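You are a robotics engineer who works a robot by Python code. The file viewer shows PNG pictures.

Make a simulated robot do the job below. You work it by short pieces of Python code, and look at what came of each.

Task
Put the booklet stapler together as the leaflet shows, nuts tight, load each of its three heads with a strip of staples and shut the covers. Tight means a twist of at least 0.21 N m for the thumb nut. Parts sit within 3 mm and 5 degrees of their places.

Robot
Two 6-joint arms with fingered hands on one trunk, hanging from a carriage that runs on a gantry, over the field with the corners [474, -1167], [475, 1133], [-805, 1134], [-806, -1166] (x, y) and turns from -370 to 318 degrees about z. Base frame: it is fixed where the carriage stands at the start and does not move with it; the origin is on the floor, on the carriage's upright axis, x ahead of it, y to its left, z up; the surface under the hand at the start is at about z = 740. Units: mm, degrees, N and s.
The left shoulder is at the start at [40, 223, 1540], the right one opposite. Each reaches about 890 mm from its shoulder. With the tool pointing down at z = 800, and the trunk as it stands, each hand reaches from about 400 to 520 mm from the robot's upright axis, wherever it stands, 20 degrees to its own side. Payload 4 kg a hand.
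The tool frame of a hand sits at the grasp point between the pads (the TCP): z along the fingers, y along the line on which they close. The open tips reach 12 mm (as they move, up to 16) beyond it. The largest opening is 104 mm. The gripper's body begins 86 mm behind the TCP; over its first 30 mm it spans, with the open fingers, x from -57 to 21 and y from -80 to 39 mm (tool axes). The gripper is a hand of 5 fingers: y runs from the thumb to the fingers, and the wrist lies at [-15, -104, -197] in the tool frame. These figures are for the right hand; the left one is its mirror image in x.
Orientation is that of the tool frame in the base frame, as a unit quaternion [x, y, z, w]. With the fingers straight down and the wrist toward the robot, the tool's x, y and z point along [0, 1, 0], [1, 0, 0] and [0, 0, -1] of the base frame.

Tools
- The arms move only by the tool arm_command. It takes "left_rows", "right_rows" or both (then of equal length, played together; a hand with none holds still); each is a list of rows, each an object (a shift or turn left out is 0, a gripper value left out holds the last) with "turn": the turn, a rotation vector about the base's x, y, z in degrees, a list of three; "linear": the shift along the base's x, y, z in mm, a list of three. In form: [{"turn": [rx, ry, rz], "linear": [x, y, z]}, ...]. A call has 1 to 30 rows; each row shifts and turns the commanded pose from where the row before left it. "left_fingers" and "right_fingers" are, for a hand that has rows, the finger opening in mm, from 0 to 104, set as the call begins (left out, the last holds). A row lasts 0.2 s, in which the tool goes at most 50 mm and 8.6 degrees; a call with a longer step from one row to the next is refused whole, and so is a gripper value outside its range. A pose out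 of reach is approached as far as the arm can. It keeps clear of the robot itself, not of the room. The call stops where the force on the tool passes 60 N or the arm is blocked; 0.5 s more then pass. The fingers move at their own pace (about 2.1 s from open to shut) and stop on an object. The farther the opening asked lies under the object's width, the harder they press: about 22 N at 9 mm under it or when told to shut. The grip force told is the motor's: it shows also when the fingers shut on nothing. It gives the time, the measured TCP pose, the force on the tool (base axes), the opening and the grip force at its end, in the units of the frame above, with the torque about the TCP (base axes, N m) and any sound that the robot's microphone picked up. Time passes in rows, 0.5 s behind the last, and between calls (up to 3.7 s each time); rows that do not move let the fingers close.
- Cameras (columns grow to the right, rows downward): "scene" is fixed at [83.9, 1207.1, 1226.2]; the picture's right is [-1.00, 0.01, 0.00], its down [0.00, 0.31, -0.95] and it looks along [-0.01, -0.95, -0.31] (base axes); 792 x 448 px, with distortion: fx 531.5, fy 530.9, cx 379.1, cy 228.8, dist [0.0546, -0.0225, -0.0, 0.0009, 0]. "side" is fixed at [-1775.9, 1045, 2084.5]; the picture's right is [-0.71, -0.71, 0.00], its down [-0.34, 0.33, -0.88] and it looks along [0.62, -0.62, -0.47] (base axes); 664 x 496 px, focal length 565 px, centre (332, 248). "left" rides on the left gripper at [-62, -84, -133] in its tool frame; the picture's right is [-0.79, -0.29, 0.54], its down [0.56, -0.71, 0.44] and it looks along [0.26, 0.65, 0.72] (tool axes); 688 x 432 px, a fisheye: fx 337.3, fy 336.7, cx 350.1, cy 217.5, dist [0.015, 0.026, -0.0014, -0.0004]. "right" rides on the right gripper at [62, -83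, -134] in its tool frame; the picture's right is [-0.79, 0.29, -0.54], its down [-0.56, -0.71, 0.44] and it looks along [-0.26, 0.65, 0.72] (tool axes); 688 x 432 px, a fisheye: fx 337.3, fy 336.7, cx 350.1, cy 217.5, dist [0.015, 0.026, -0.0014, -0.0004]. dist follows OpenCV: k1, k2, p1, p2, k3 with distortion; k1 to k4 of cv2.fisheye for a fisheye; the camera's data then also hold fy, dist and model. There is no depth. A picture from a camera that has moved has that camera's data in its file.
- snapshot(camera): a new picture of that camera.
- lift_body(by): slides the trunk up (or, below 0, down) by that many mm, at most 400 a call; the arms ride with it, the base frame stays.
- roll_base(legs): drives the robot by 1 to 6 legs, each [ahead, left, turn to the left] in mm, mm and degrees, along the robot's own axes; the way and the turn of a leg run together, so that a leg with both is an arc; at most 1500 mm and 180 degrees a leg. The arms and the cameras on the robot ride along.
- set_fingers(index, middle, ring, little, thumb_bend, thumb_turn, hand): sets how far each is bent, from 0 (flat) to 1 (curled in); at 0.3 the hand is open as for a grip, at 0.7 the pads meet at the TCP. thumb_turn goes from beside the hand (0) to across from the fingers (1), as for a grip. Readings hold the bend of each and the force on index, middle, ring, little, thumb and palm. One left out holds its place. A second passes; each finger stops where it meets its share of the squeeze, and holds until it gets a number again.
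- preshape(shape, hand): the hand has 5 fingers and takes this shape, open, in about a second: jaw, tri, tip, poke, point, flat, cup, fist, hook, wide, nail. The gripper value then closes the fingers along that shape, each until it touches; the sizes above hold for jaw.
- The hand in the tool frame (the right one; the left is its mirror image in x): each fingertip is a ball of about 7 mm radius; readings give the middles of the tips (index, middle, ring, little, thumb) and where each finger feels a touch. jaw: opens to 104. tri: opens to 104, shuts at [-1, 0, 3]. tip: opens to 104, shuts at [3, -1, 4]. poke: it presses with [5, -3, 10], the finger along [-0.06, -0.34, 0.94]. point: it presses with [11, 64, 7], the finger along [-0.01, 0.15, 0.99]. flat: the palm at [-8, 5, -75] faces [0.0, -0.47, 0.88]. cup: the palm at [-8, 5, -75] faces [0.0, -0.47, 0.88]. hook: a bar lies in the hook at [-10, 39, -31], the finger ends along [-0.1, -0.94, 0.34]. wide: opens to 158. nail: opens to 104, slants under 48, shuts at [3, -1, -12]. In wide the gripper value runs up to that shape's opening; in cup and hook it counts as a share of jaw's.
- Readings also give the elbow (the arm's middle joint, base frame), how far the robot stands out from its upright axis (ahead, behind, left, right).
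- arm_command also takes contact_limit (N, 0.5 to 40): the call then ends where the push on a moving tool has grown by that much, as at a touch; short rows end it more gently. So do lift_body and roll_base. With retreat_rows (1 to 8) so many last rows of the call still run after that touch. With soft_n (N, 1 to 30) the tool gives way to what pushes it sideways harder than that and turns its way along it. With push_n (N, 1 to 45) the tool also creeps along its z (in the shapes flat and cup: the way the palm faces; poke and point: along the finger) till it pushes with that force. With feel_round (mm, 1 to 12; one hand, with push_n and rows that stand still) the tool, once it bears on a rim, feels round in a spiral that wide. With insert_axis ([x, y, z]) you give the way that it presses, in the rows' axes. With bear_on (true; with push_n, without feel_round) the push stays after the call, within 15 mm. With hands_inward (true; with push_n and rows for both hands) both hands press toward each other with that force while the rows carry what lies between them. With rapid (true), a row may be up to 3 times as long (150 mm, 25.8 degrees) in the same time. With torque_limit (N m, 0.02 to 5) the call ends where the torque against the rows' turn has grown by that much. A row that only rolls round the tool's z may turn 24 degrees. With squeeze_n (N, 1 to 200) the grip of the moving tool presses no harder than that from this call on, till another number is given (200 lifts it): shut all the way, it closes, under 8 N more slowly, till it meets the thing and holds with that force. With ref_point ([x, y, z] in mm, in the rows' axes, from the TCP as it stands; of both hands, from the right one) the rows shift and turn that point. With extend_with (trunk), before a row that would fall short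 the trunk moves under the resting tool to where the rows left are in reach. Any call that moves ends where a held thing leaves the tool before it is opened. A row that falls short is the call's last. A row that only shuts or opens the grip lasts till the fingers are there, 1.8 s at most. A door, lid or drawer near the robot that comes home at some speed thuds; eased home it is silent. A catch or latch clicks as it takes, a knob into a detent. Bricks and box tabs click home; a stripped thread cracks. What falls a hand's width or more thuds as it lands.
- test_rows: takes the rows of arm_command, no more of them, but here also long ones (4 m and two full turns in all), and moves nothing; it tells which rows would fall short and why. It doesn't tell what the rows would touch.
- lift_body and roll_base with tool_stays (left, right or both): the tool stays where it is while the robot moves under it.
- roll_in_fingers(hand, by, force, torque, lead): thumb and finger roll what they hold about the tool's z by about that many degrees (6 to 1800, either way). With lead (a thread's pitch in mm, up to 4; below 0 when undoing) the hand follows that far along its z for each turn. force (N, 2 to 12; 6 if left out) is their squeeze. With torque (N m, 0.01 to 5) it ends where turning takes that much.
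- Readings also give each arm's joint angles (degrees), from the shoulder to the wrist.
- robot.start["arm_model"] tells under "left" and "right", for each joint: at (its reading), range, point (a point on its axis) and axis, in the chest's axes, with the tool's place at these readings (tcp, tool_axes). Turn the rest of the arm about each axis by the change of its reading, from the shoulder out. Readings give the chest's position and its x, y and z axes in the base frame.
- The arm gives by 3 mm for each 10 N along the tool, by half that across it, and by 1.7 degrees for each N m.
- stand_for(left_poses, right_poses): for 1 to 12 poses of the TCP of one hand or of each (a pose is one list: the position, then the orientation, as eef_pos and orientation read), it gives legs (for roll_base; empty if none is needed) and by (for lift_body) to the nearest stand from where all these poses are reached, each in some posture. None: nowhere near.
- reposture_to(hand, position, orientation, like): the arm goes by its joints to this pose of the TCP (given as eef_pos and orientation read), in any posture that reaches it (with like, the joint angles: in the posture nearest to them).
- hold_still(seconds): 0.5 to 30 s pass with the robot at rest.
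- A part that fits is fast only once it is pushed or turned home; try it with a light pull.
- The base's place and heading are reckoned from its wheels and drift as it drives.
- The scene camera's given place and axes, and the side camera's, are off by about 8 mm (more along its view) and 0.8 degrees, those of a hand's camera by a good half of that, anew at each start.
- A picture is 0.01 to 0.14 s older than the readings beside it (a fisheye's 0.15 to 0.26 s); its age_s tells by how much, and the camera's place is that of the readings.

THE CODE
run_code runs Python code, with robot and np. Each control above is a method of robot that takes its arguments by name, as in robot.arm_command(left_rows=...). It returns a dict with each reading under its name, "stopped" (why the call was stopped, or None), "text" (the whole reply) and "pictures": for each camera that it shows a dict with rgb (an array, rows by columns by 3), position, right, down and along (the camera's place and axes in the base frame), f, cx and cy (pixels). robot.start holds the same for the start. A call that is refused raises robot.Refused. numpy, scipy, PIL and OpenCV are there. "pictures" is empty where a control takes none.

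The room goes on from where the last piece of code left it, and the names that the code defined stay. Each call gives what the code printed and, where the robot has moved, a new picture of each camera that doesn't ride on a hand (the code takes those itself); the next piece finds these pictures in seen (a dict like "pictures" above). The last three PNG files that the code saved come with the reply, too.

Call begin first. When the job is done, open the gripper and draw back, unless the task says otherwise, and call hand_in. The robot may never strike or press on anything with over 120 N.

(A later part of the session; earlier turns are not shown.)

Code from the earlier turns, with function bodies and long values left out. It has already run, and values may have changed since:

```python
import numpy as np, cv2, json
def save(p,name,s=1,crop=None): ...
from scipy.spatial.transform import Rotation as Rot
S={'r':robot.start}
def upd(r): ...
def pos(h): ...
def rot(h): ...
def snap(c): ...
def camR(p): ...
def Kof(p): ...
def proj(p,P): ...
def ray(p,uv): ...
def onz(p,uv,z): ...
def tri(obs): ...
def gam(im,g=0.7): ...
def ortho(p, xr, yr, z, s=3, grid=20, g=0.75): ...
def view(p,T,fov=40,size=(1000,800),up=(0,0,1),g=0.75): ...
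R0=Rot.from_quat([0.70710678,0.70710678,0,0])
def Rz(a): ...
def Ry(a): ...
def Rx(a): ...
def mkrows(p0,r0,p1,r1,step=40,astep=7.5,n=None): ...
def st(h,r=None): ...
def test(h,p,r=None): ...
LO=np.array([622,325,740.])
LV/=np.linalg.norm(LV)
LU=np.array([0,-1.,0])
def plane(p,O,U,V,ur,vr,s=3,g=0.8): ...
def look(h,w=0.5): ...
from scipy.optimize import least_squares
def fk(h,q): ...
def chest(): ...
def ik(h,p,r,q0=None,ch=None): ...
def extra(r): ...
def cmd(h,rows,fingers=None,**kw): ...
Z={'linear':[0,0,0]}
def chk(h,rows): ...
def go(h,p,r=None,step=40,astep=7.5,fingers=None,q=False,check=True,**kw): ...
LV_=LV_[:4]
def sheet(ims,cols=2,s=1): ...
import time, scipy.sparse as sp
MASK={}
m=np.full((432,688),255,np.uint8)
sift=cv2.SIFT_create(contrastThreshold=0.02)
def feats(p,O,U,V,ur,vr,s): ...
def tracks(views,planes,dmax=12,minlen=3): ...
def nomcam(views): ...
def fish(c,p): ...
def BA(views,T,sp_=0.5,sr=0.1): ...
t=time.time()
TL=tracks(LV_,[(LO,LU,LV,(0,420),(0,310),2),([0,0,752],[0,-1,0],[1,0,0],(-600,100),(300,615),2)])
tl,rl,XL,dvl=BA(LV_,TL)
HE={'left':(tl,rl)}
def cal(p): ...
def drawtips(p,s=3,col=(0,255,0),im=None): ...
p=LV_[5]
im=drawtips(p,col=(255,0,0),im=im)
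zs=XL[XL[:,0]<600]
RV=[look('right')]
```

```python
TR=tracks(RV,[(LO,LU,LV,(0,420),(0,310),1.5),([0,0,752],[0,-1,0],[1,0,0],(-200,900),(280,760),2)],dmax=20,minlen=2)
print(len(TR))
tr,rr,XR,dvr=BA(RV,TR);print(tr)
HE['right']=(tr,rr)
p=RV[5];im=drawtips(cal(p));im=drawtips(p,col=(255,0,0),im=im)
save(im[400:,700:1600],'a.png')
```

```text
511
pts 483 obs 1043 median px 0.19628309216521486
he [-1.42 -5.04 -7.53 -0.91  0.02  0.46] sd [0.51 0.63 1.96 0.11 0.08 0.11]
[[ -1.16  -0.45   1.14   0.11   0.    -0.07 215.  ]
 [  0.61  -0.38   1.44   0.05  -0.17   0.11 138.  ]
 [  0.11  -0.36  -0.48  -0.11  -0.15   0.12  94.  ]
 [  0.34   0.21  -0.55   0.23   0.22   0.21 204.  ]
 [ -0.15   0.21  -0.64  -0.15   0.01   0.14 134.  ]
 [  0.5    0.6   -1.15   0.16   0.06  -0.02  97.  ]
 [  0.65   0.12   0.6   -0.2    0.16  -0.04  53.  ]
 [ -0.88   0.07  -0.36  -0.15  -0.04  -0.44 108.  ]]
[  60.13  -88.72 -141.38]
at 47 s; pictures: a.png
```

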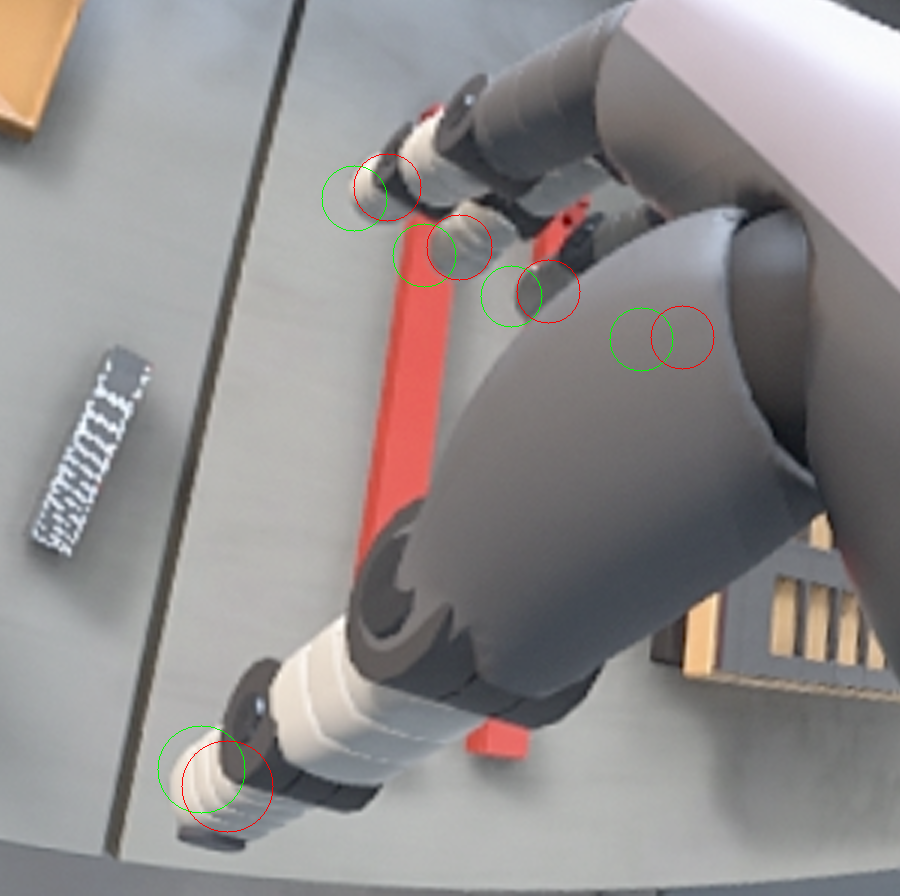

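```python
go('right',[420,-420,1020],R0)
go('left',[430,380,1020],R0)
def roll(legs,**kw):
    r=upd(robot.roll_base(legs=legs,**kw));extra(r);print('base',r['robot x, y, heading'],r['stopped']);return r
roll([[0,400,0]])
st('right');st('left')
RV2=[]
for P,R in [([480,0,1000],R0),([500,60,940],Rz(10)*Ry(-10)*R0),([480,150,900],Rz(20)*R0),([450,120,880],Rz(45)*Ry(5)*R0),([450,100,900],Rz(20)*Rx(15)*R0),([450,80,900],Rz(-15)*Rx(-15)*R0),([430,60,920],Rz(-30)*Ry(15)*R0),([540,70,920],Rz(-10)*Ry(-20)*R0),([460,100,860],Rz(0)*Ry(10)*R0)]:
    try:
        go('right',P,R); RV2.append(look('right'))
    except RuntimeError as e: print(P,str(e)[:200])
save(gam(sheet(RV2,3)),'a.png',0.7)
```

```text
right pos [ 417.6 -420.8 1019.7] rpy [-0.41 -0.24  0.24] F [-1.0, 0.3, -0.5] T [-0.01, 0.01, -0.03] gap 103.5 gf 0.1 ff [0.0, 0.1, 0.0, 0.0, 0.1, 0.0] stop None
left pos [ 431.8  379.1 1017.9] rpy [-0.08 -0.24 -0.16] F [0.4, -0.1, -0.5] T [0.01, 0.01, 0.01] gap 104.1 gf 0.0 ff [0.0, 0.1, 0.1, 0.1, 0.0, 0.0] stop None
base [-2.6, 398.9, -0.7] None
right pos [ 415.8  -25.  1020.1] rpy [-0.41 -0.08 -0.16] F [0.8, 0.8, -0.3] T [-0.01, 0.02, 0.05] gap 103.5 gf 0.1 ff [0.0, 0.0, 0.1, 0.1, 0.1, 0.0] stop None
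left pos [ 434.4  774.6 1018.9] rpy [-0.16 -0.16 -0.49] F [-0.1, 0.5, 0.0] T [0.01, 0.0, 0.0] gap 104.1 gf 0.1 ff [0.0, 0.0, 0.0, 0.0, 0.0, 0.0] stop None
right pos [477.9   0.9 998.6] rpy [-0.08 -0.08 -0.32] F [-0.8, 0.3, -0.7] T [-0.02, 0.0, -0.07] gap 103.6 gf 0.0 ff [0.0, 0.0, 0.0, 0.0, 0.0, 0.0] stop None
right pos [501.3  59.2 940. ] rpy [ 0.03 -9.85 10.09] F [-0.5, -0.5, -0.2] T [0.01, 0.04, -0.02] gap 103.6 gf 0.0 ff [0.0, 0.0, 0.1, 0.1, 0.0, 0.0] stop None
right pos [480.6 150.7 900.7] rpy [ 0.26 -0.38 20.27] F [-0.3, 0.2, 0.3] T [0.0, 0.02, -0.03] gap 103.6 gf 0.0 ff [0.1, 0.0, 0.1, 0.0, 0.1, 0.0] stop None
right pos [449.9 120.  878.5] rpy [-0.46  5.02 45.16] F [0.2, 0.1, 1.0] T [0.02, 0.01, -0.01] gap 103.6 gf 0.1 ff [0.0, 0.0, 0.1, 0.0, 0.0, 0.0] stop None
right pos [449.1  99.5 901. ] rpy [15.36  0.12 19.81] F [0.4, -0.1, -0.1] T [0.01, -0.01, 0.05] gap 103.6 gf 0.0 ff [0.0, 0.1, 0.0, 0.0, 0.0, 0.0] stop None
right pos [450.6  81.7 901. ] rpy [-14.86   0.25 -15.02] F [0.0, 0.3, 0.0] T [0.01, 0.0, 0.0] gap 103.6 gf 0.1 ff [0.0, 0.0, 0.1, 0.0, 0.1, 0.0] stop None
right pos [428.6  59.9 919.9] rpy [ -0.06  14.63 -30.1 ] F [0.2, -0.5, -0.5] T [0.0, -0.02, -0.04] gap 103.6 gf 0.0 ff [0.0, 0.1, 0.0, 0.1, 0.0, 0.0] stop None
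right pos [539.1  68.8 917.9] rpy [ -0.21 -19.81 -10.1 ] F [0.0, -0.3, -0.5] T [-0.05, 0.0, 0.05] gap 103.6 gf 0.0 ff [0.1, 0.0, 0.1, 0.1, 0.0, 0.1] stop None
right pos [461.1 101.3 859.6] rpy [0.19 9.9  0.26] F [-0.4, 1.1, -0.1] T [-0.01, 0.01, 0.0] gap 103.6 gf 0.0 ff [0.1, 0.1, 0.0, 0.0, 0.0, 0.1] stop None
at 70 s; pictures: scene, side, a.png
```

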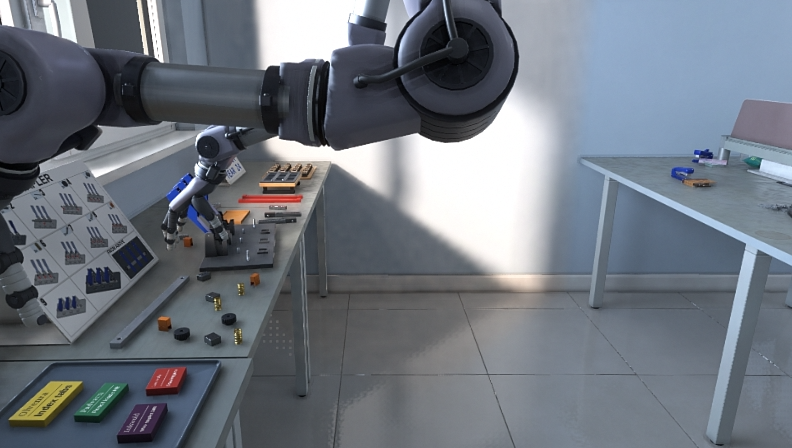

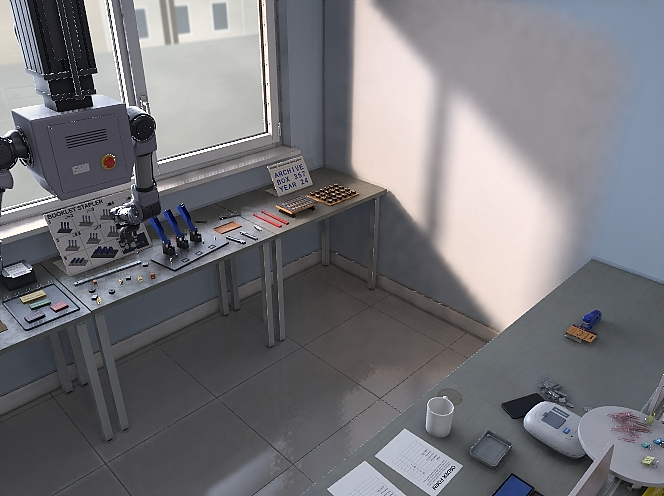

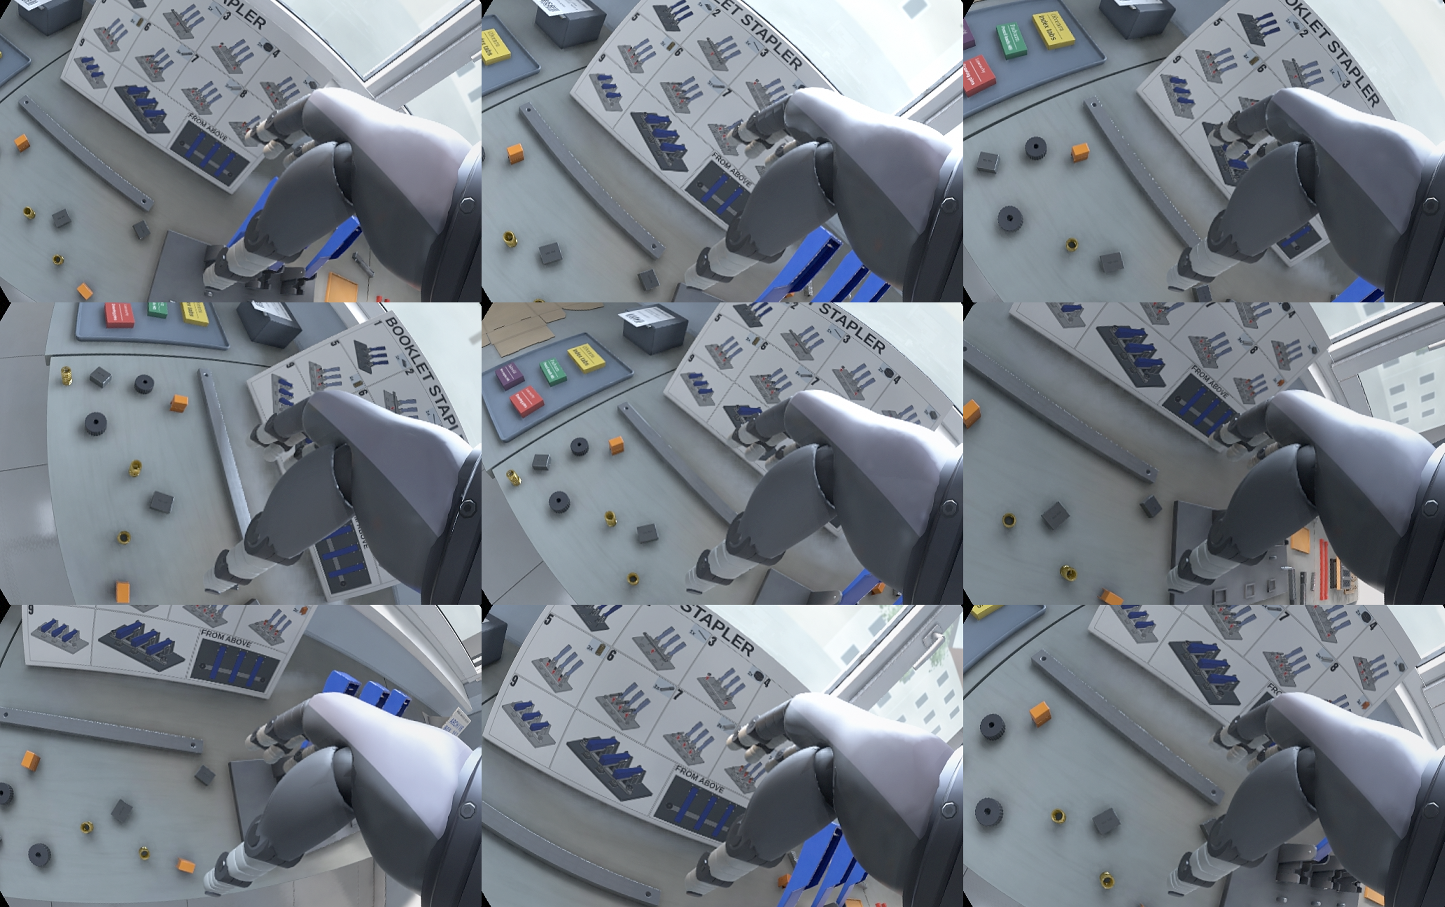

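```python
TR=tracks(RV2,[(LO,LU,LV,(0,420),(0,310),2),([0,0,752],[0,-1,0],[1,0,0],(-600,100),(300,615),2)],dmax=14)
print(len(TR))
tr,rr,XR,dvr=BA(RV2,TR);print(tr)
HE['right']=(tr,rr)
p=RV[5];im=drawtips(cal(p));im=drawtips(p,col=(255,0,0),im=im)
save(im[400:,700:1600],'a.png')
save(ortho(cal(RV2[0]),(300,600),(0,380),752,3.5,20),'b.png')
```

```text
785
pts 772 obs 2952 median px 0.09674016951618619
he [ 0.61  0.05  1.18  0.18 -0.03  0.29] sd [0.54 0.51 0.84 0.09 0.08 0.13]
[[ -0.41   0.22   0.15  -0.11  -0.04   0.07 434.  ]
 [ -0.48   0.32  -0.25   0.03  -0.05   0.06 473.  ]
 [ -0.49   0.6    0.95  -0.04   0.06   0.15 304.  ]
 [  0.28  -0.29   0.71   0.1   -0.04  -0.08 186.  ]
 [  0.65  -0.25  -0.22   0.03   0.    -0.13 402.  ]
 [ -1.2   -0.02  -0.74  -0.01   0.04   0.07 224.  ]
 [  0.05  -0.07  -0.78  -0.    -0.01   0.   184.  ]
 [  0.94   0.13   0.1   -0.04   0.     0.01 486.  ]
 [  0.68  -0.58   0.13   0.02   0.14  -0.14 259.  ]]
[  61.86  -83.12 -132.52]
at 70 s; pictures: a.png, b.png
```

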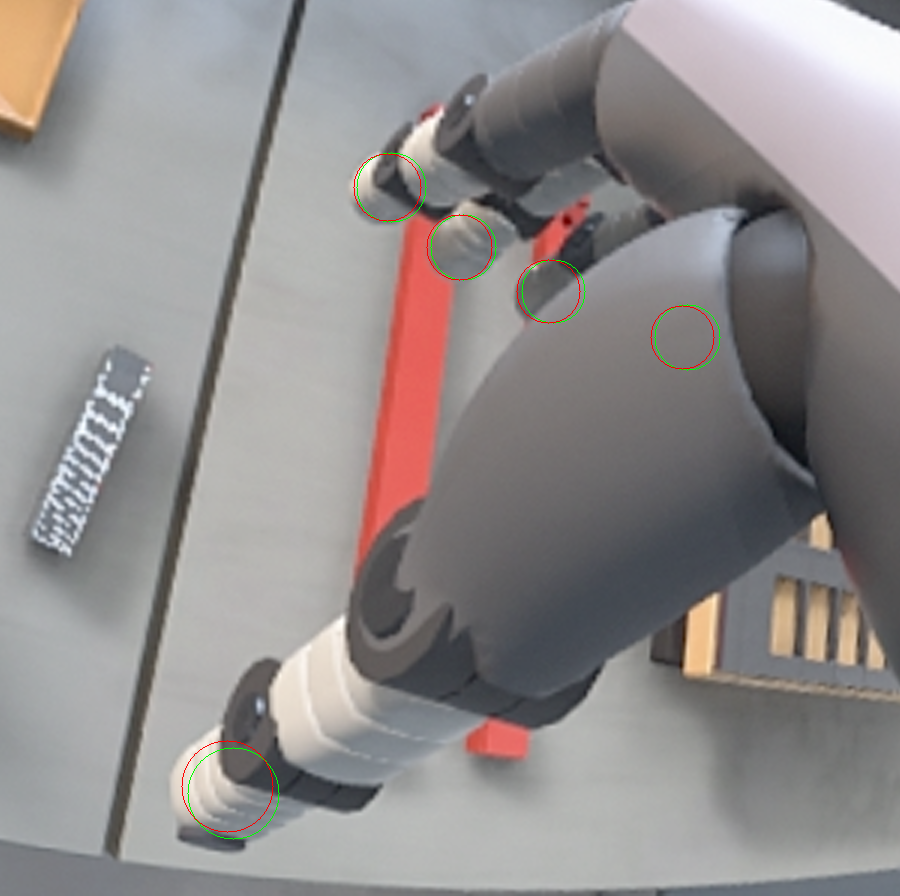

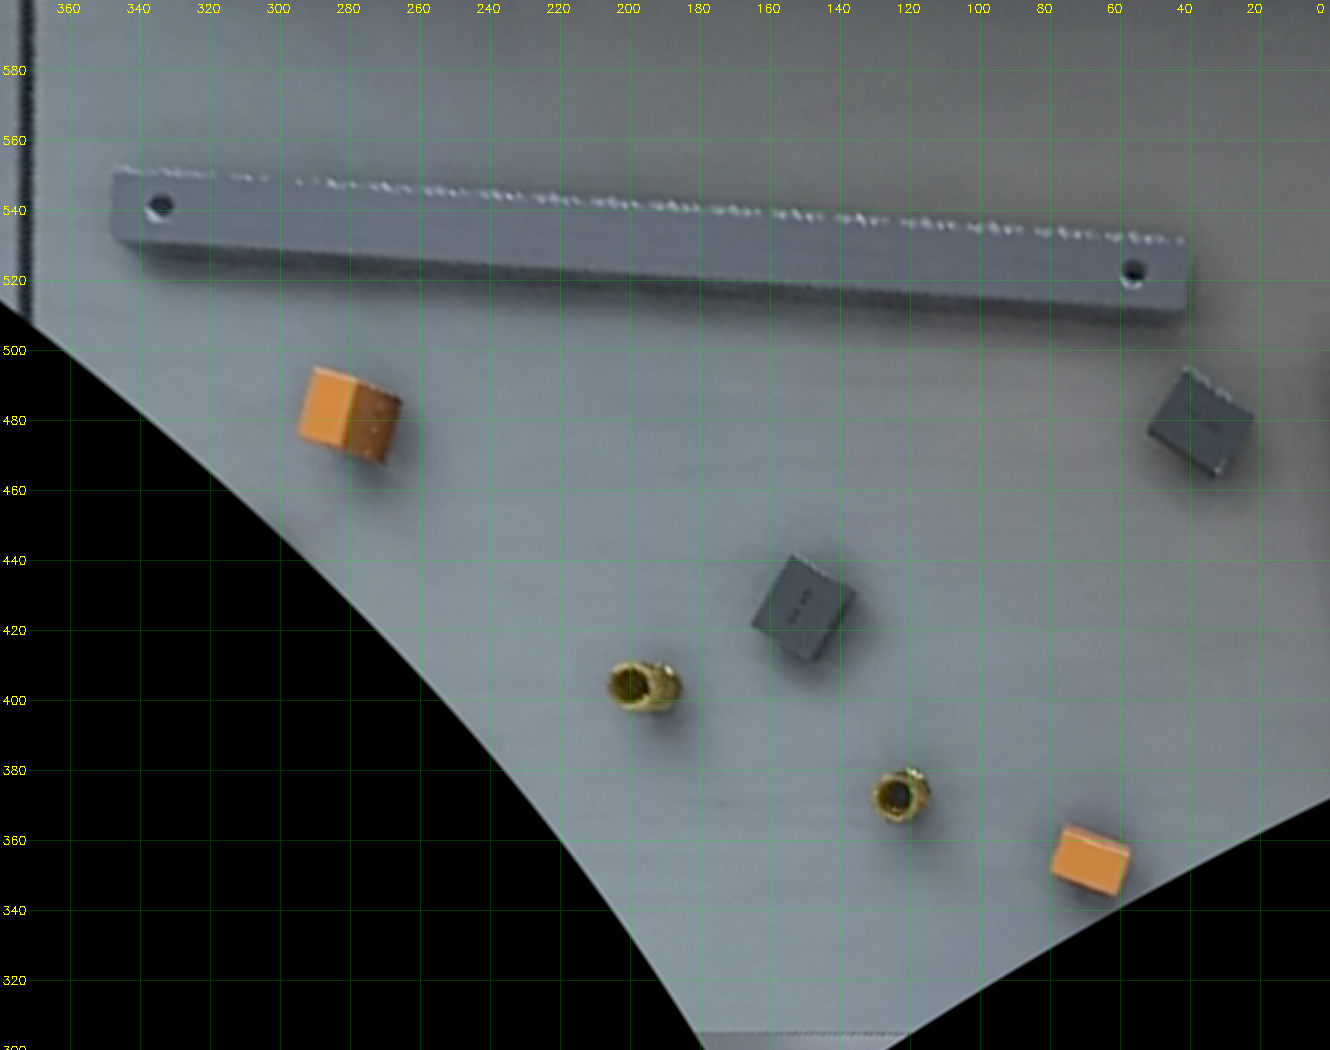

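```python
RV=[cal(p) for p in RV];RV2=[cal(p) for p in RV2];LV_=[cal(p) for p in LV_]
_look=look
def look(h,w=0.5):
    upd(robot.hold_still(seconds=w)); p=snap(h); p['tcp']=pos(h); p['q']=rot(h).as_quat(); p['hand']=h; p['base']=S['r']['robot x, y, heading'];p['tips']=S['r'][h+'_fingertips']
    ALL.append(cal(p));return ALL[-1]
ALL=[]
save(ortho(RV[1],(320,580),(-380,20),750,3.5,20,.6),'a.png')
save(ortho(RV[3],(320,580),(-380,20),750,3.5,20,.6),'b.png')
save(ortho(RV[4],(320,580),(-380,20),750,3.5,20,.6),'c.png')
```

```text
at 70 s; pictures: a.png, b.png, c.png
```

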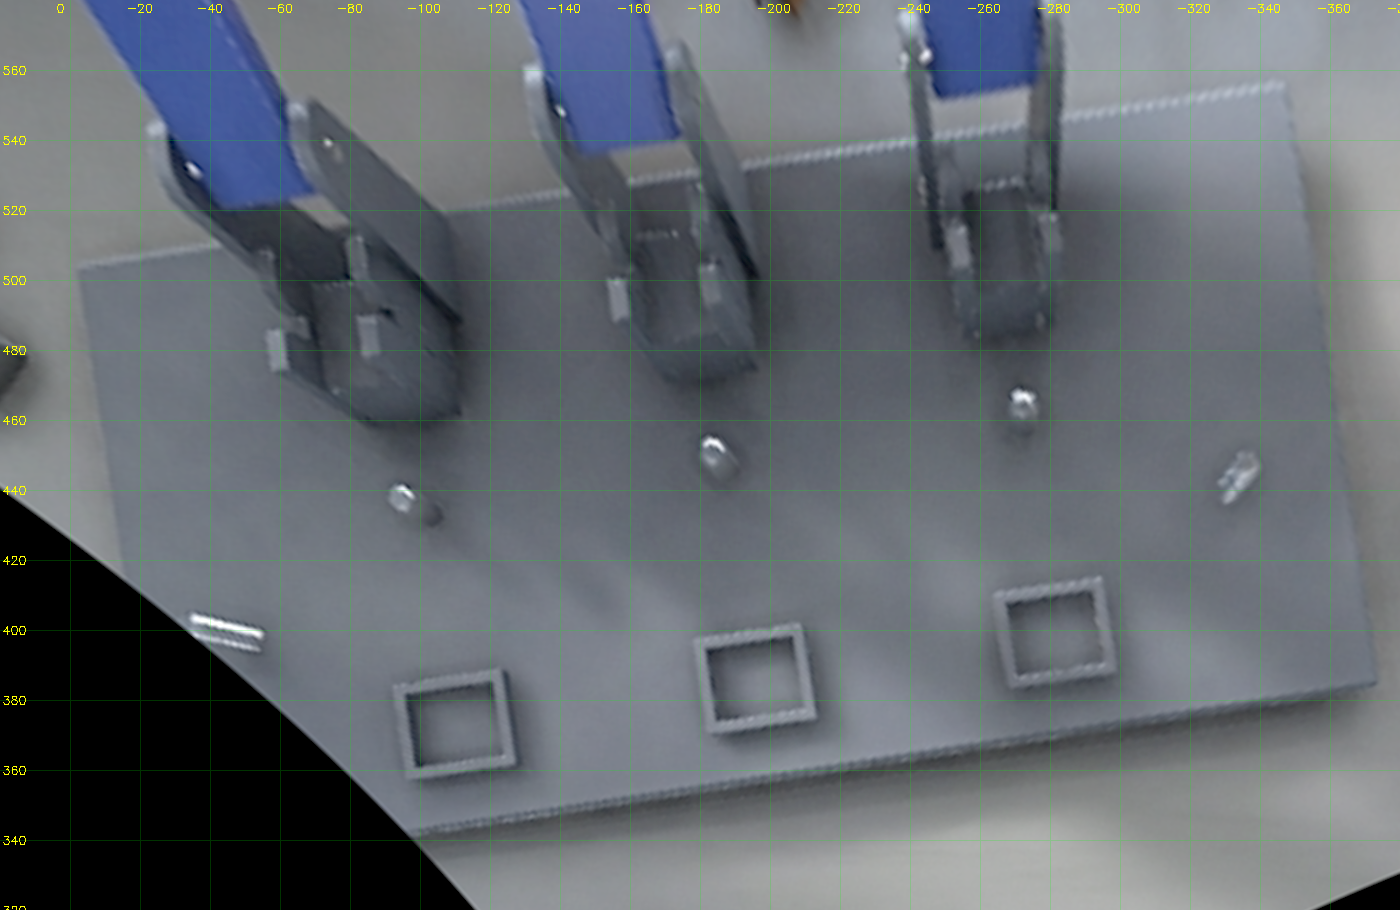

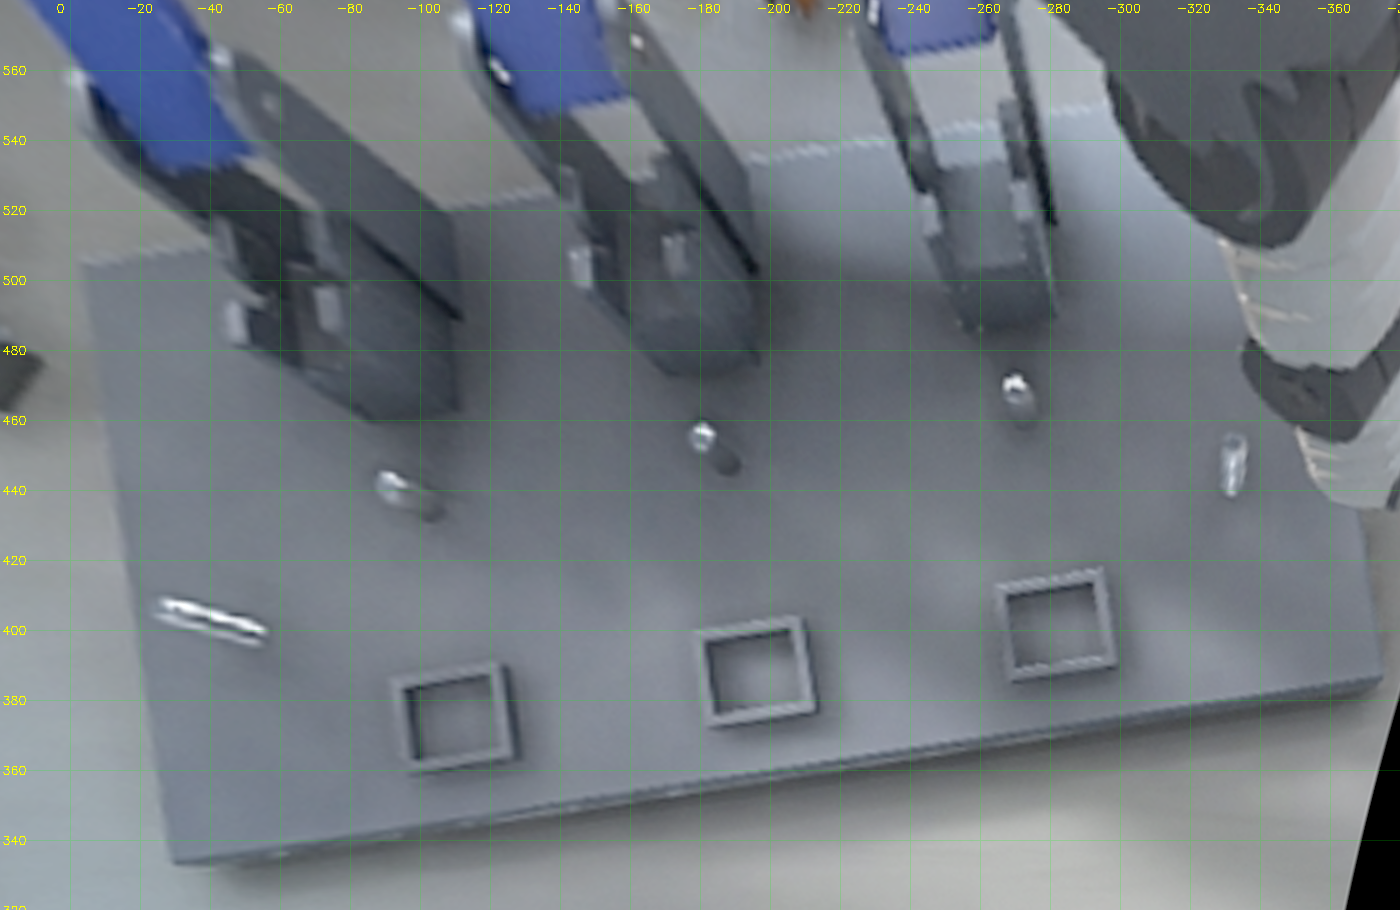

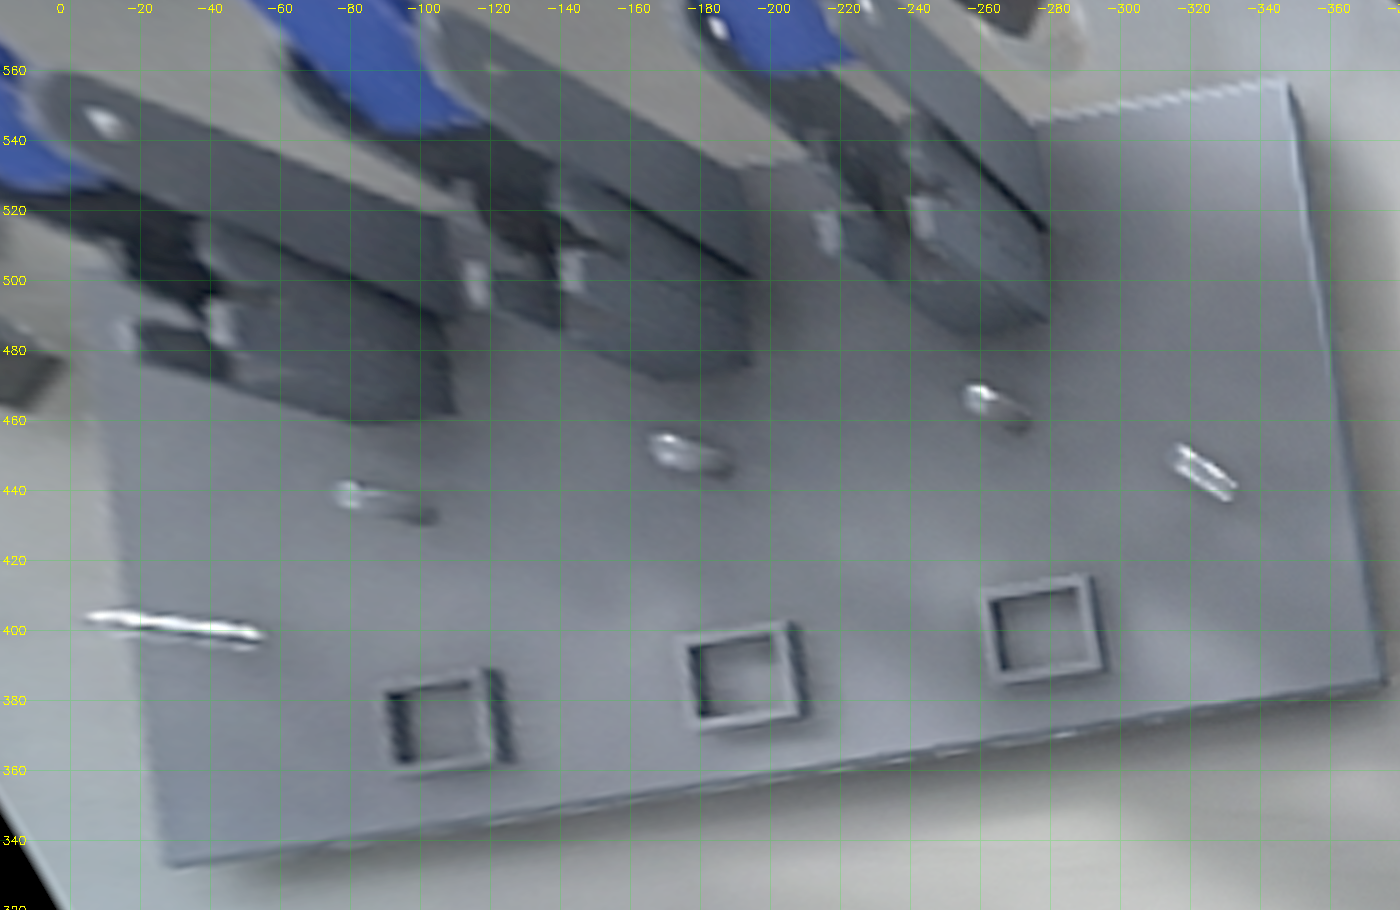

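```python
def o2w(px,xr,yr,z,s): return np.array([xr[1]-px[1]/s,yr[1]-px[0]/s,z])
def trio(views,pxs,xr,yr,z,s):
    obs=[(p,proj(p,o2w(px,xr,yr,z,s))[0]) for p,px in zip(views,pxs) if px is not None]
    X,e=tri(obs);return X,np.abs(e).max()
PT=dict(peg3=[(1023,402),(1016,387),(980,398)],peg2=[(714,451),(703,437),(667,447)],peg1=[(402,497),(390,485),(348,494)],
studRb=[(1231,492),(1232,488),(1227,491)],studRt=[(1249,460),(1235,440),(1182,456)],studLb=[(254,641),(258,637),(255,640)],studLt=[None,(163,607),(92,619)],
s3=[(1054,632),(1054,625),(1040,628)],s2=[(755,678),(755,672),(739,676)],s1=[(454,724),(451,717),(434,722)],
f1l=[(278,350),(237,322),(128,335)],f1r=[(370,335),(328,306),(220,322)],f2l=[(618,299),(581,267),(476,285)],f2r=[(712,283),(677,254),(572,270)],f3l=[(958,245),(928,215),(828,232)],f3r=[(1050,232),(1020,200),(923,217)],
hinge1=[(328,144),(268,101),(105,122)],cFR=[(1377,682),(1381,677),(1384,679)],cBR=[(1283,85),None,(1287,81)],cFL=[None,(174,863),(167,865)],cBL=[(78,266),(80,262),None],
b1r=[(357,257),(315,235),(205,240)],b2l=[(604,222),(567,187),(460,200)])
W={}
for k,v in PT.items():
    W[k],e=trio([RV[1],RV[3],RV[4]],v,(320,580),(-380,20),750,3.5);print(k,W[k],round(e,2))
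save(view(RV[4],W['f3r']+[10,10,-15],22,(1000,900),g=.5),'a.png')
save(view(RV[2],W['f1r']+[10,10,-15],22,(1000,900),g=.5),'b.png')
save(view(RV[4],[390,-425,748],40,(1300,600),up=(0,1,0),g=.7),'c.png')
```

```text
peg3 [ 459.51 -272.82  766.8 ] 1.33
peg2 [ 446.26 -189.04  766.8 ] 1.0
peg1 [ 433.29 -105.45  767.83] 0.73
studRb [ 439.16 -331.62  752.13] 0.63
studRt [ 440.85 -331.69  775.94] 1.54
studLb [397.3  -53.25 750.2 ] 0.69
studLt [397.58 -58.04 779.89] 0.04
s3 [ 399.24 -281.45  755.94] 0.97
s2 [ 386.06 -197.78  756.22] 0.89
s1 [ 373.19 -113.82  757.17] 0.76
f1l [462.91 -88.37 792.16] 0.9
f1r [ 465.97 -111.61  793.13] 0.71
f2l [ 474.93 -172.82  793.26] 1.03
f2r [ 478.47 -195.94  793.32] 0.76
f3l [ 488.05 -256.47  792.8 ] 0.96
f3r [ 491.59 -278.99  792.68] 1.05
hinge1 [ 502.45 -111.95  809.38] 0.7
cFR [ 386.25 -374.63  747.74] 1.07
cBR [ 557.4  -347.11  748.44] 0.51
cFL [333.21 -33.3  753.42] 0.07
cBL [504.62  -2.49 749.91] 0.54
b1r [ 485.05 -107.68  792.43] 0.64
b2l [ 494.48 -169.34  793.22] 1.38
at 70 s; pictures: a.png, b.png, c.png
```

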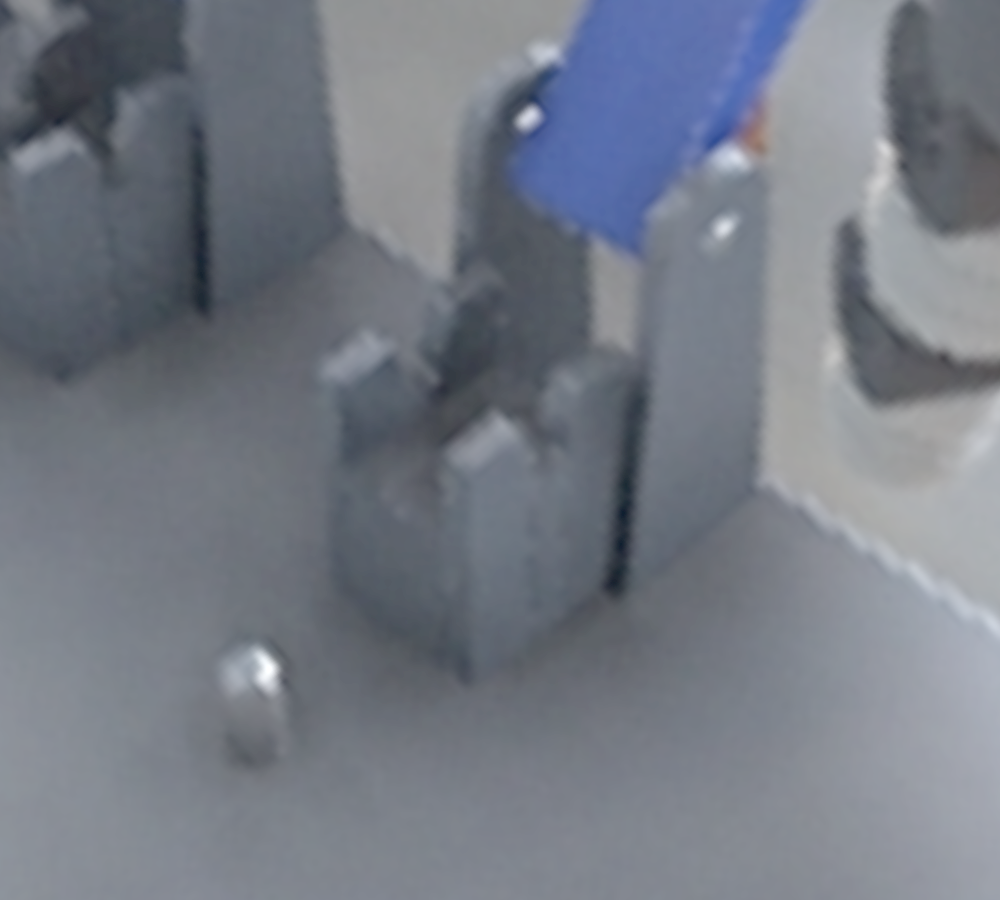

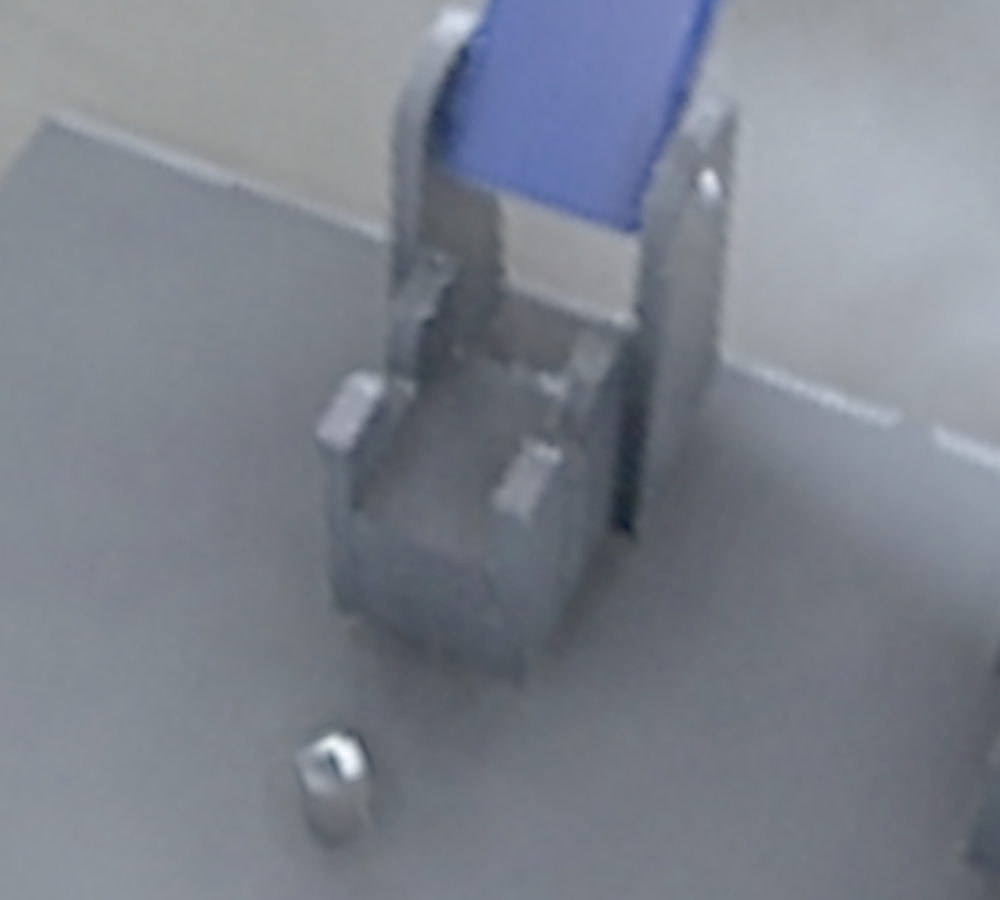

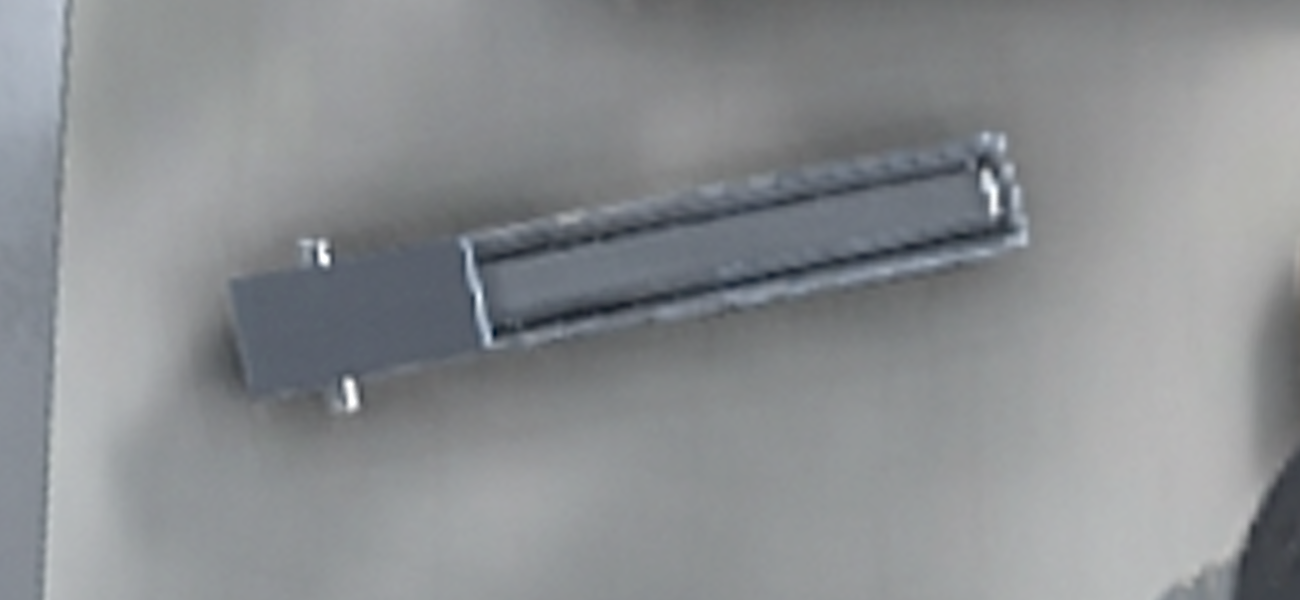

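```python
go('right',[480,120,880],Rz(10)*R0)
EX=[look('right')];C=[np.zeros(3)]
for d in [[0,0,0],[1,0,0],[1,0,0],[-1,0,0],[-1,0,0],[0,1,0],[0,1,0],[0,-1,0],[0,-1,0],[0,0,-2],[0,0,-10],[0,0,12],[20,0,0],[-20,0,0],[0,20,0],[0,-20,0]]:
    cmd('right',[{'linear':d},Z]);EX.append(look('right'));C.append(C[-1]+d)
lp=XR[(XR[:,0]>630)&(XR[:,2]>750)]
A=np.c_[np.ones(len(lp)),lp[:,1],lp[:,2]];w=np.ones(len(lp))
for i in range(10):
    co=np.linalg.lstsq(A*w[:,None],lp[:,0]*w,rcond=None)[0];e=A@co-lp[:,0];w=1/np.sqrt(1+(e/.5)**2)
print(co,np.median(np.abs(e)))
def pnp(p,X,uv):
    r0=Rot.from_matrix(camR(p))
    def f(x): return (fish((Rot.from_rotvec(x[3:],degrees=True)*r0).inv().apply(X-p['position']-x[:3]),p)-uv).ravel()
    s=least_squares(f,np.zeros(6),loss='cauchy',f_scale=.3);x=s.x
    t,r=HE[p['hand']];Q=Rot.from_rotvec(x[3:],degrees=True)*r0*r.inv()
    return p['position']+x[:3]-Q.apply(t),Q,np.median(np.abs(s.fun))
g0=cv2.cvtColor(gam(EX[0]['rgb']),cv2.COLOR_RGB2GRAY)
k=cv2.goodFeaturesToTrack(g0,400,0.02,5,mask=cv2.erode(MASK['right'],np.ones((25,25),np.uint8)))[:,0]
X=[];K=[]
for uv in k:
    d=ray(EX[0],uv);o=EX[0]['position'];n=np.array([1,-co[1],-co[2]]);P=o+d*(co[0]-n@o)/(n@d)
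    if P[2]>745 and -70<P[1]<320 and P[2]<990: X.append(P);K.append(uv)
    else:
        P=onz(EX[0],uv,750)
        if 320<P[0]<560 and 0<P[1]<350: X.append(P);K.append(uv)
X=np.array(X);K=np.array(K,np.float32);print(len(X))
for p,c in zip(EX,C):
    g=cv2.cvtColor(gam(p['rgb']),cv2.COLOR_RGB2GRAY)
    k2,s_,_=cv2.calcOpticalFlowPyrLK(g0,g,K,proj(p,X).astype(np.float32),winSize=(15,15),maxLevel=1,flags=cv2.OPTFLOW_USE_INITIAL_FLOW)
    ok=s_[:,0]==1
    P,Q,e=pnp(p,X[ok],k2[ok]);q0=Rot.from_quat(EX[0]['q'])
    print(c,'read',p['tcp']-EX[0]['tcp']-c,'vis',P-EX[0]['tcp']-c,'rot read',(Rot.from_quat(p['q'])*q0.inv()).as_rotvec(degrees=True),'vis',(Q*q0.inv()).as_rotvec(degrees=True),round(e,2))
```

```text
right pos [482.2 118.4 879.2] rpy [0.04 0.48 9.82] F [-0.4, -0.8, -0.6] T [-0.03, 0.02, -0.02] gap 103.6 gf 0.1 ff [0.0, 0.0, 0.1, 0.0, 0.0, 0.0] stop None
[198.43  -0.01   0.58] 0.754033013949936
282
[0. 0. 0.] read [0. 0. 0.] vis [-0.  0. -0.] rot read [0. 0. 0.] vis [-0. -0. -0.] 0.0
[0. 0. 0.] read [0.1 0.  0. ] vis [ 0.13 -0.1   0.11] rot read [0. 0. 0.] vis [-0.03 -0.46  0.03] 0.07
[1. 0. 0.] read [-0.3  0.9  1.4] vis [-0.03 -0.1   0.77] rot read [0. 0. 0.] vis [-0.01 -0.53  0.04] 0.15
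[2. 0. 0.] read [-0.4  0.9  2. ] vis [ 0.07 -0.14  0.84] rot read [0. 0. 0.] vis [-0.02 -0.52  0.03] 0.13
[1. 0. 0.] read [-0.2  0.7  1.9] vis [ 0.02 -0.1   0.83] rot read [0. 0. 0.] vis [-0.01 -0.51  0.03] 0.07
[0. 0. 0.] read [-0.6  0.5  3. ] vis [ 0.02 -0.17  0.75] rot read [0. 0. 0.] vis [-0.02 -0.52  0.03] 0.13
[0. 1. 0.] read [-0.1  0.9  2.5] vis [ 0.06 -0.06  0.93] rot read [0. 0. 0.] vis [-0.02 -0.48  0.02] 0.08
[0. 2. 0.] read [0.4 0.2 1.2] vis [0.01 0.04 0.86] rot read [0. 0. 0.] vis [-0.02 -0.49  0.01] 0.06
[0. 1. 0.] read [-0.3 -0.4  2.2] vis [-0.06 -0.14  0.56] rot read [0. 0. 0.] vis [-0.02 -0.53  0.04] 0.21
[0. 0. 0.] read [ 0.2 -0.1  3. ] vis [ 0.05 -0.21  0.8 ] rot read [0. 0. 0.] vis [-0.02 -0.5   0.03] 0.06
[ 0.  0. -2.] read [-1.5  0.6  1.8] vis [ 0.04 -0.19  0.62] rot read [0. 0. 0.] vis [-0.02 -0.53  0.03] 0.17
[  0.   0. -12.] read [-2.4  0.1  2.2] vis [-0.92 -0.31  1.6 ] rot read [0. 0. 0.] vis [ 0.01 -0.52  0.05] 0.07
[0. 0. 0.] read [-1.1 -0.5  3.2] vis [-0.71 -0.1   1.61] rot read [0. 0. 0.] vis [-0.03 -0.53  0.01] 0.14
[20.  0.  0.] read [-0.1  0.8  3.1] vis [-0.08  0.48  1.31] rot read [0. 0. 0.] vis [-0.03 -0.55  0.03] 0.19
[0. 0. 0.] read [-2.9 -0.1  3.5] vis [-0.92 -0.67  1.7 ] rot read [0. 0. 0.] vis [-0.03 -0.53  0.03] 0.13
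[ 0. 20.  0.] read [-1.4 -0.2  2.5] vis [-0.42 -0.76  2.05] rot read [0. 0. 0.] vis [-0.04 -0.47  0.04] 0.15
[0. 0. 0.] read [-3.3  0.8  2.4] vis [-1.94 -0.68  1.05] rot read [0. 0. 0.] vis [-0.03 -0.5   0.03] 0.11
at 89 s; pictures: scene, side
```

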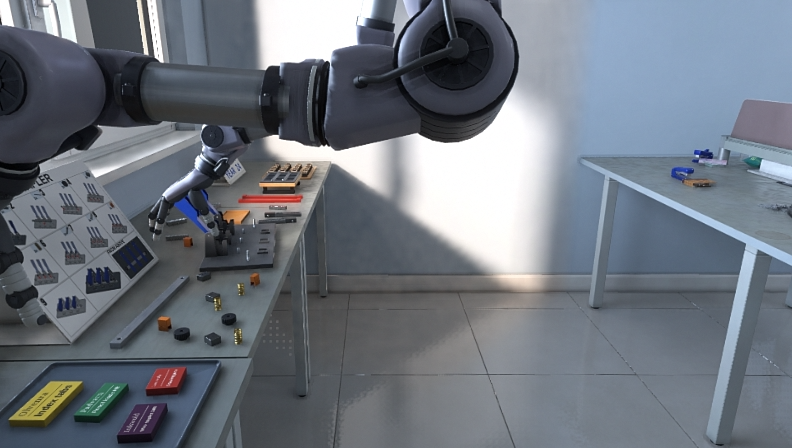

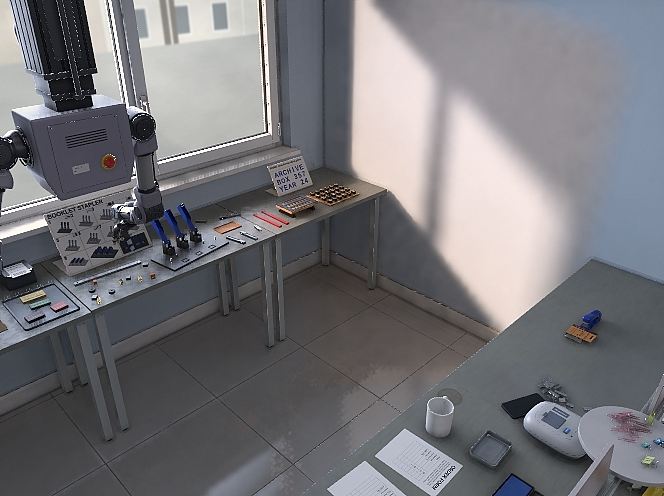

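```python
for p in EX[:4]: print(p['q'].round(4).tolist(),p['tcp'],p['age_s'])
def vis(p):
    g=cv2.cvtColor(gam(p['rgb']),cv2.COLOR_RGB2GRAY)
    k2,s_,_=cv2.calcOpticalFlowPyrLK(g0,g,K,proj(p,X).astype(np.float32),winSize=(15,15),maxLevel=1,flags=cv2.OPTFLOW_USE_INITIAL_FLOW)
    ok=s_[:,0]==1
    P,Q,e=pnp(p,X[ok],k2[ok]);return P,Q,e,np.median(k2-K,0)
print(vis(EX[1])[3])
def rep(tag):
    p=look('right');P,Q,e,_=vis(p)
    print(tag,'read',p['tcp'],(Rot.from_quat(p['q'])*R0.inv()).as_euler('xyz',degrees=True),'vis',P,(Q*R0.inv()).as_euler('xyz',degrees=True),round(e,2),S['r']['right_joint angles'])
rep('now')
for t in [[0,0.4,0],[0,0,0],[0,1.5,0],[0,0,0],[0,-1.5,0],[0,0,0],[0,0,0.3],[0,0,0.3],[0,0,3],[0,0,-3],[1,0,0],[0,0,0]]:
    cmd('right',[{'linear':[0,0,0],'turn':t},Z]);rep(t)
```

```text
[0.6451, 0.7641, 0.0, 0.0] [481.9 118.4 879. ] 0.185
[0.6451, 0.7641, 0.0, 0.0] [482.  118.4 879. ] 0.185
[0.6451, 0.7641, 0.0, 0.0] [482.6 119.3 880.4] 0.169
[0.6451, 0.7641, 0.0, 0.0] [483.5 119.3 881. ] 0.169
[-1.22  1.22]
now read [478.7 119.3 881.5] [0.   0.   9.66] vis [480.02 117.84 880.04] [-0.1  -0.49  9.69] 0.11 [4.0, 3.3, 0.0, 70.9, 14.3, -38.9, -17.7]
[0, 0.4, 0] read [480.6 117.3 881.3] [0.03 0.32 9.73] vis [480.79 117.8  879.5 ] [ 0.01 -0.02  9.69] 0.16 [4.4, 3.2, 0.0, 70.5, 14.2, -39.4, -17.6]
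[0, 0, 0] read [480.5 117.2 881.3] [0.04 0.48 9.73] vis [480.88 117.83 879.71] [-0.   -0.01  9.68] 0.05 [4.4, 3.3, 0.0, 70.5, 14.2, -39.4, -17.6]
[0, 1.5, 0] read [480.7 117.8 880.7] [0.42 2.   9.82] vis [480.91 117.76 879.92] [0.27 1.46 9.69] 0.18 [5.2, 3.2, 0.0, 70.0, 13.8, -41.2, -17.1]
[0, 0, 0] read [480.6 117.7 880.6] [0.42 2.   9.82] vis [480.95 117.7  880.06] [0.26 1.49 9.69] 0.08 [5.2, 3.2, 0.0, 70.0, 13.8, -41.2, -17.1]
[0, -1.5, 0] read [480.4 117.7 880.7] [0.06 0.65 9.82] vis [480.64 117.53 879.99] [0.02 0.18 9.7 ] 0.18 [4.5, 3.3, 0.0, 70.6, 14.1, -39.7, -17.5]
[0, 0, 0] read [480.4 117.7 880.7] [0.06 0.65 9.82] vis [480.67 117.64 880.08] [0.02 0.19 9.68] 0.12 [4.5, 3.3, 0.0, 70.6, 14.1, -39.7, -17.5]
[0, 0, 0.3] read [480.6 119.3 880.3] [ 0.04  0.48 10.23] vis [480.68 117.63 879.2 ] [ 0.    0.2  10.17] 0.06 [4.6, 3.4, 0.0, 70.3, 14.7, -39.7, -18.3]
[0, 0, 0.3] read [480.6 119.3 880.3] [ 0.04  0.48 10.23] vis [480.61 117.63 879.03] [ 0.01  0.18 10.17] 0.09 [4.6, 3.4, 0.0, 70.3, 14.7, -39.7, -18.3]
[0, 0, 3] read [481.  119.7 880.7] [ 0.15  0.55 13.24] vis [481.3  118.2  879.64] [ 0.02  0.18 13.18] 0.1 [5.0, 4.0, 0.0, 70.4, 18.0, -40.9, -22.8]
[0, 0, -3] read [480.4 118.1 881.7] [ 0.13  0.56 10.55] vis [481.46 117.76 879.95] [-0.01  0.21 10.35] 0.07 [4.7, 3.4, 0.0, 70.3, 14.9, -39.9, -18.6]
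[1, 0, 0] read [480.1 118.2 881.8] [ 1.01  0.39 10.55] vis [481.2  117.86 879.95] [ 0.99 -0.   10.37] 0.07 [4.7, 3.9, 0.0, 70.4, 16.7, -40.1, -19.1]
[0, 0, 0] read [480.1 118.2 881.8] [ 1.01  0.39 10.55] vis [481.1  117.83 879.8 ] [ 0.98 -0.02 10.37] 0.11 [4.7, 3.9, 0.0, 70.4, 16.7, -40.1, -19.1]
at 103 s; pictures: scene, side
```

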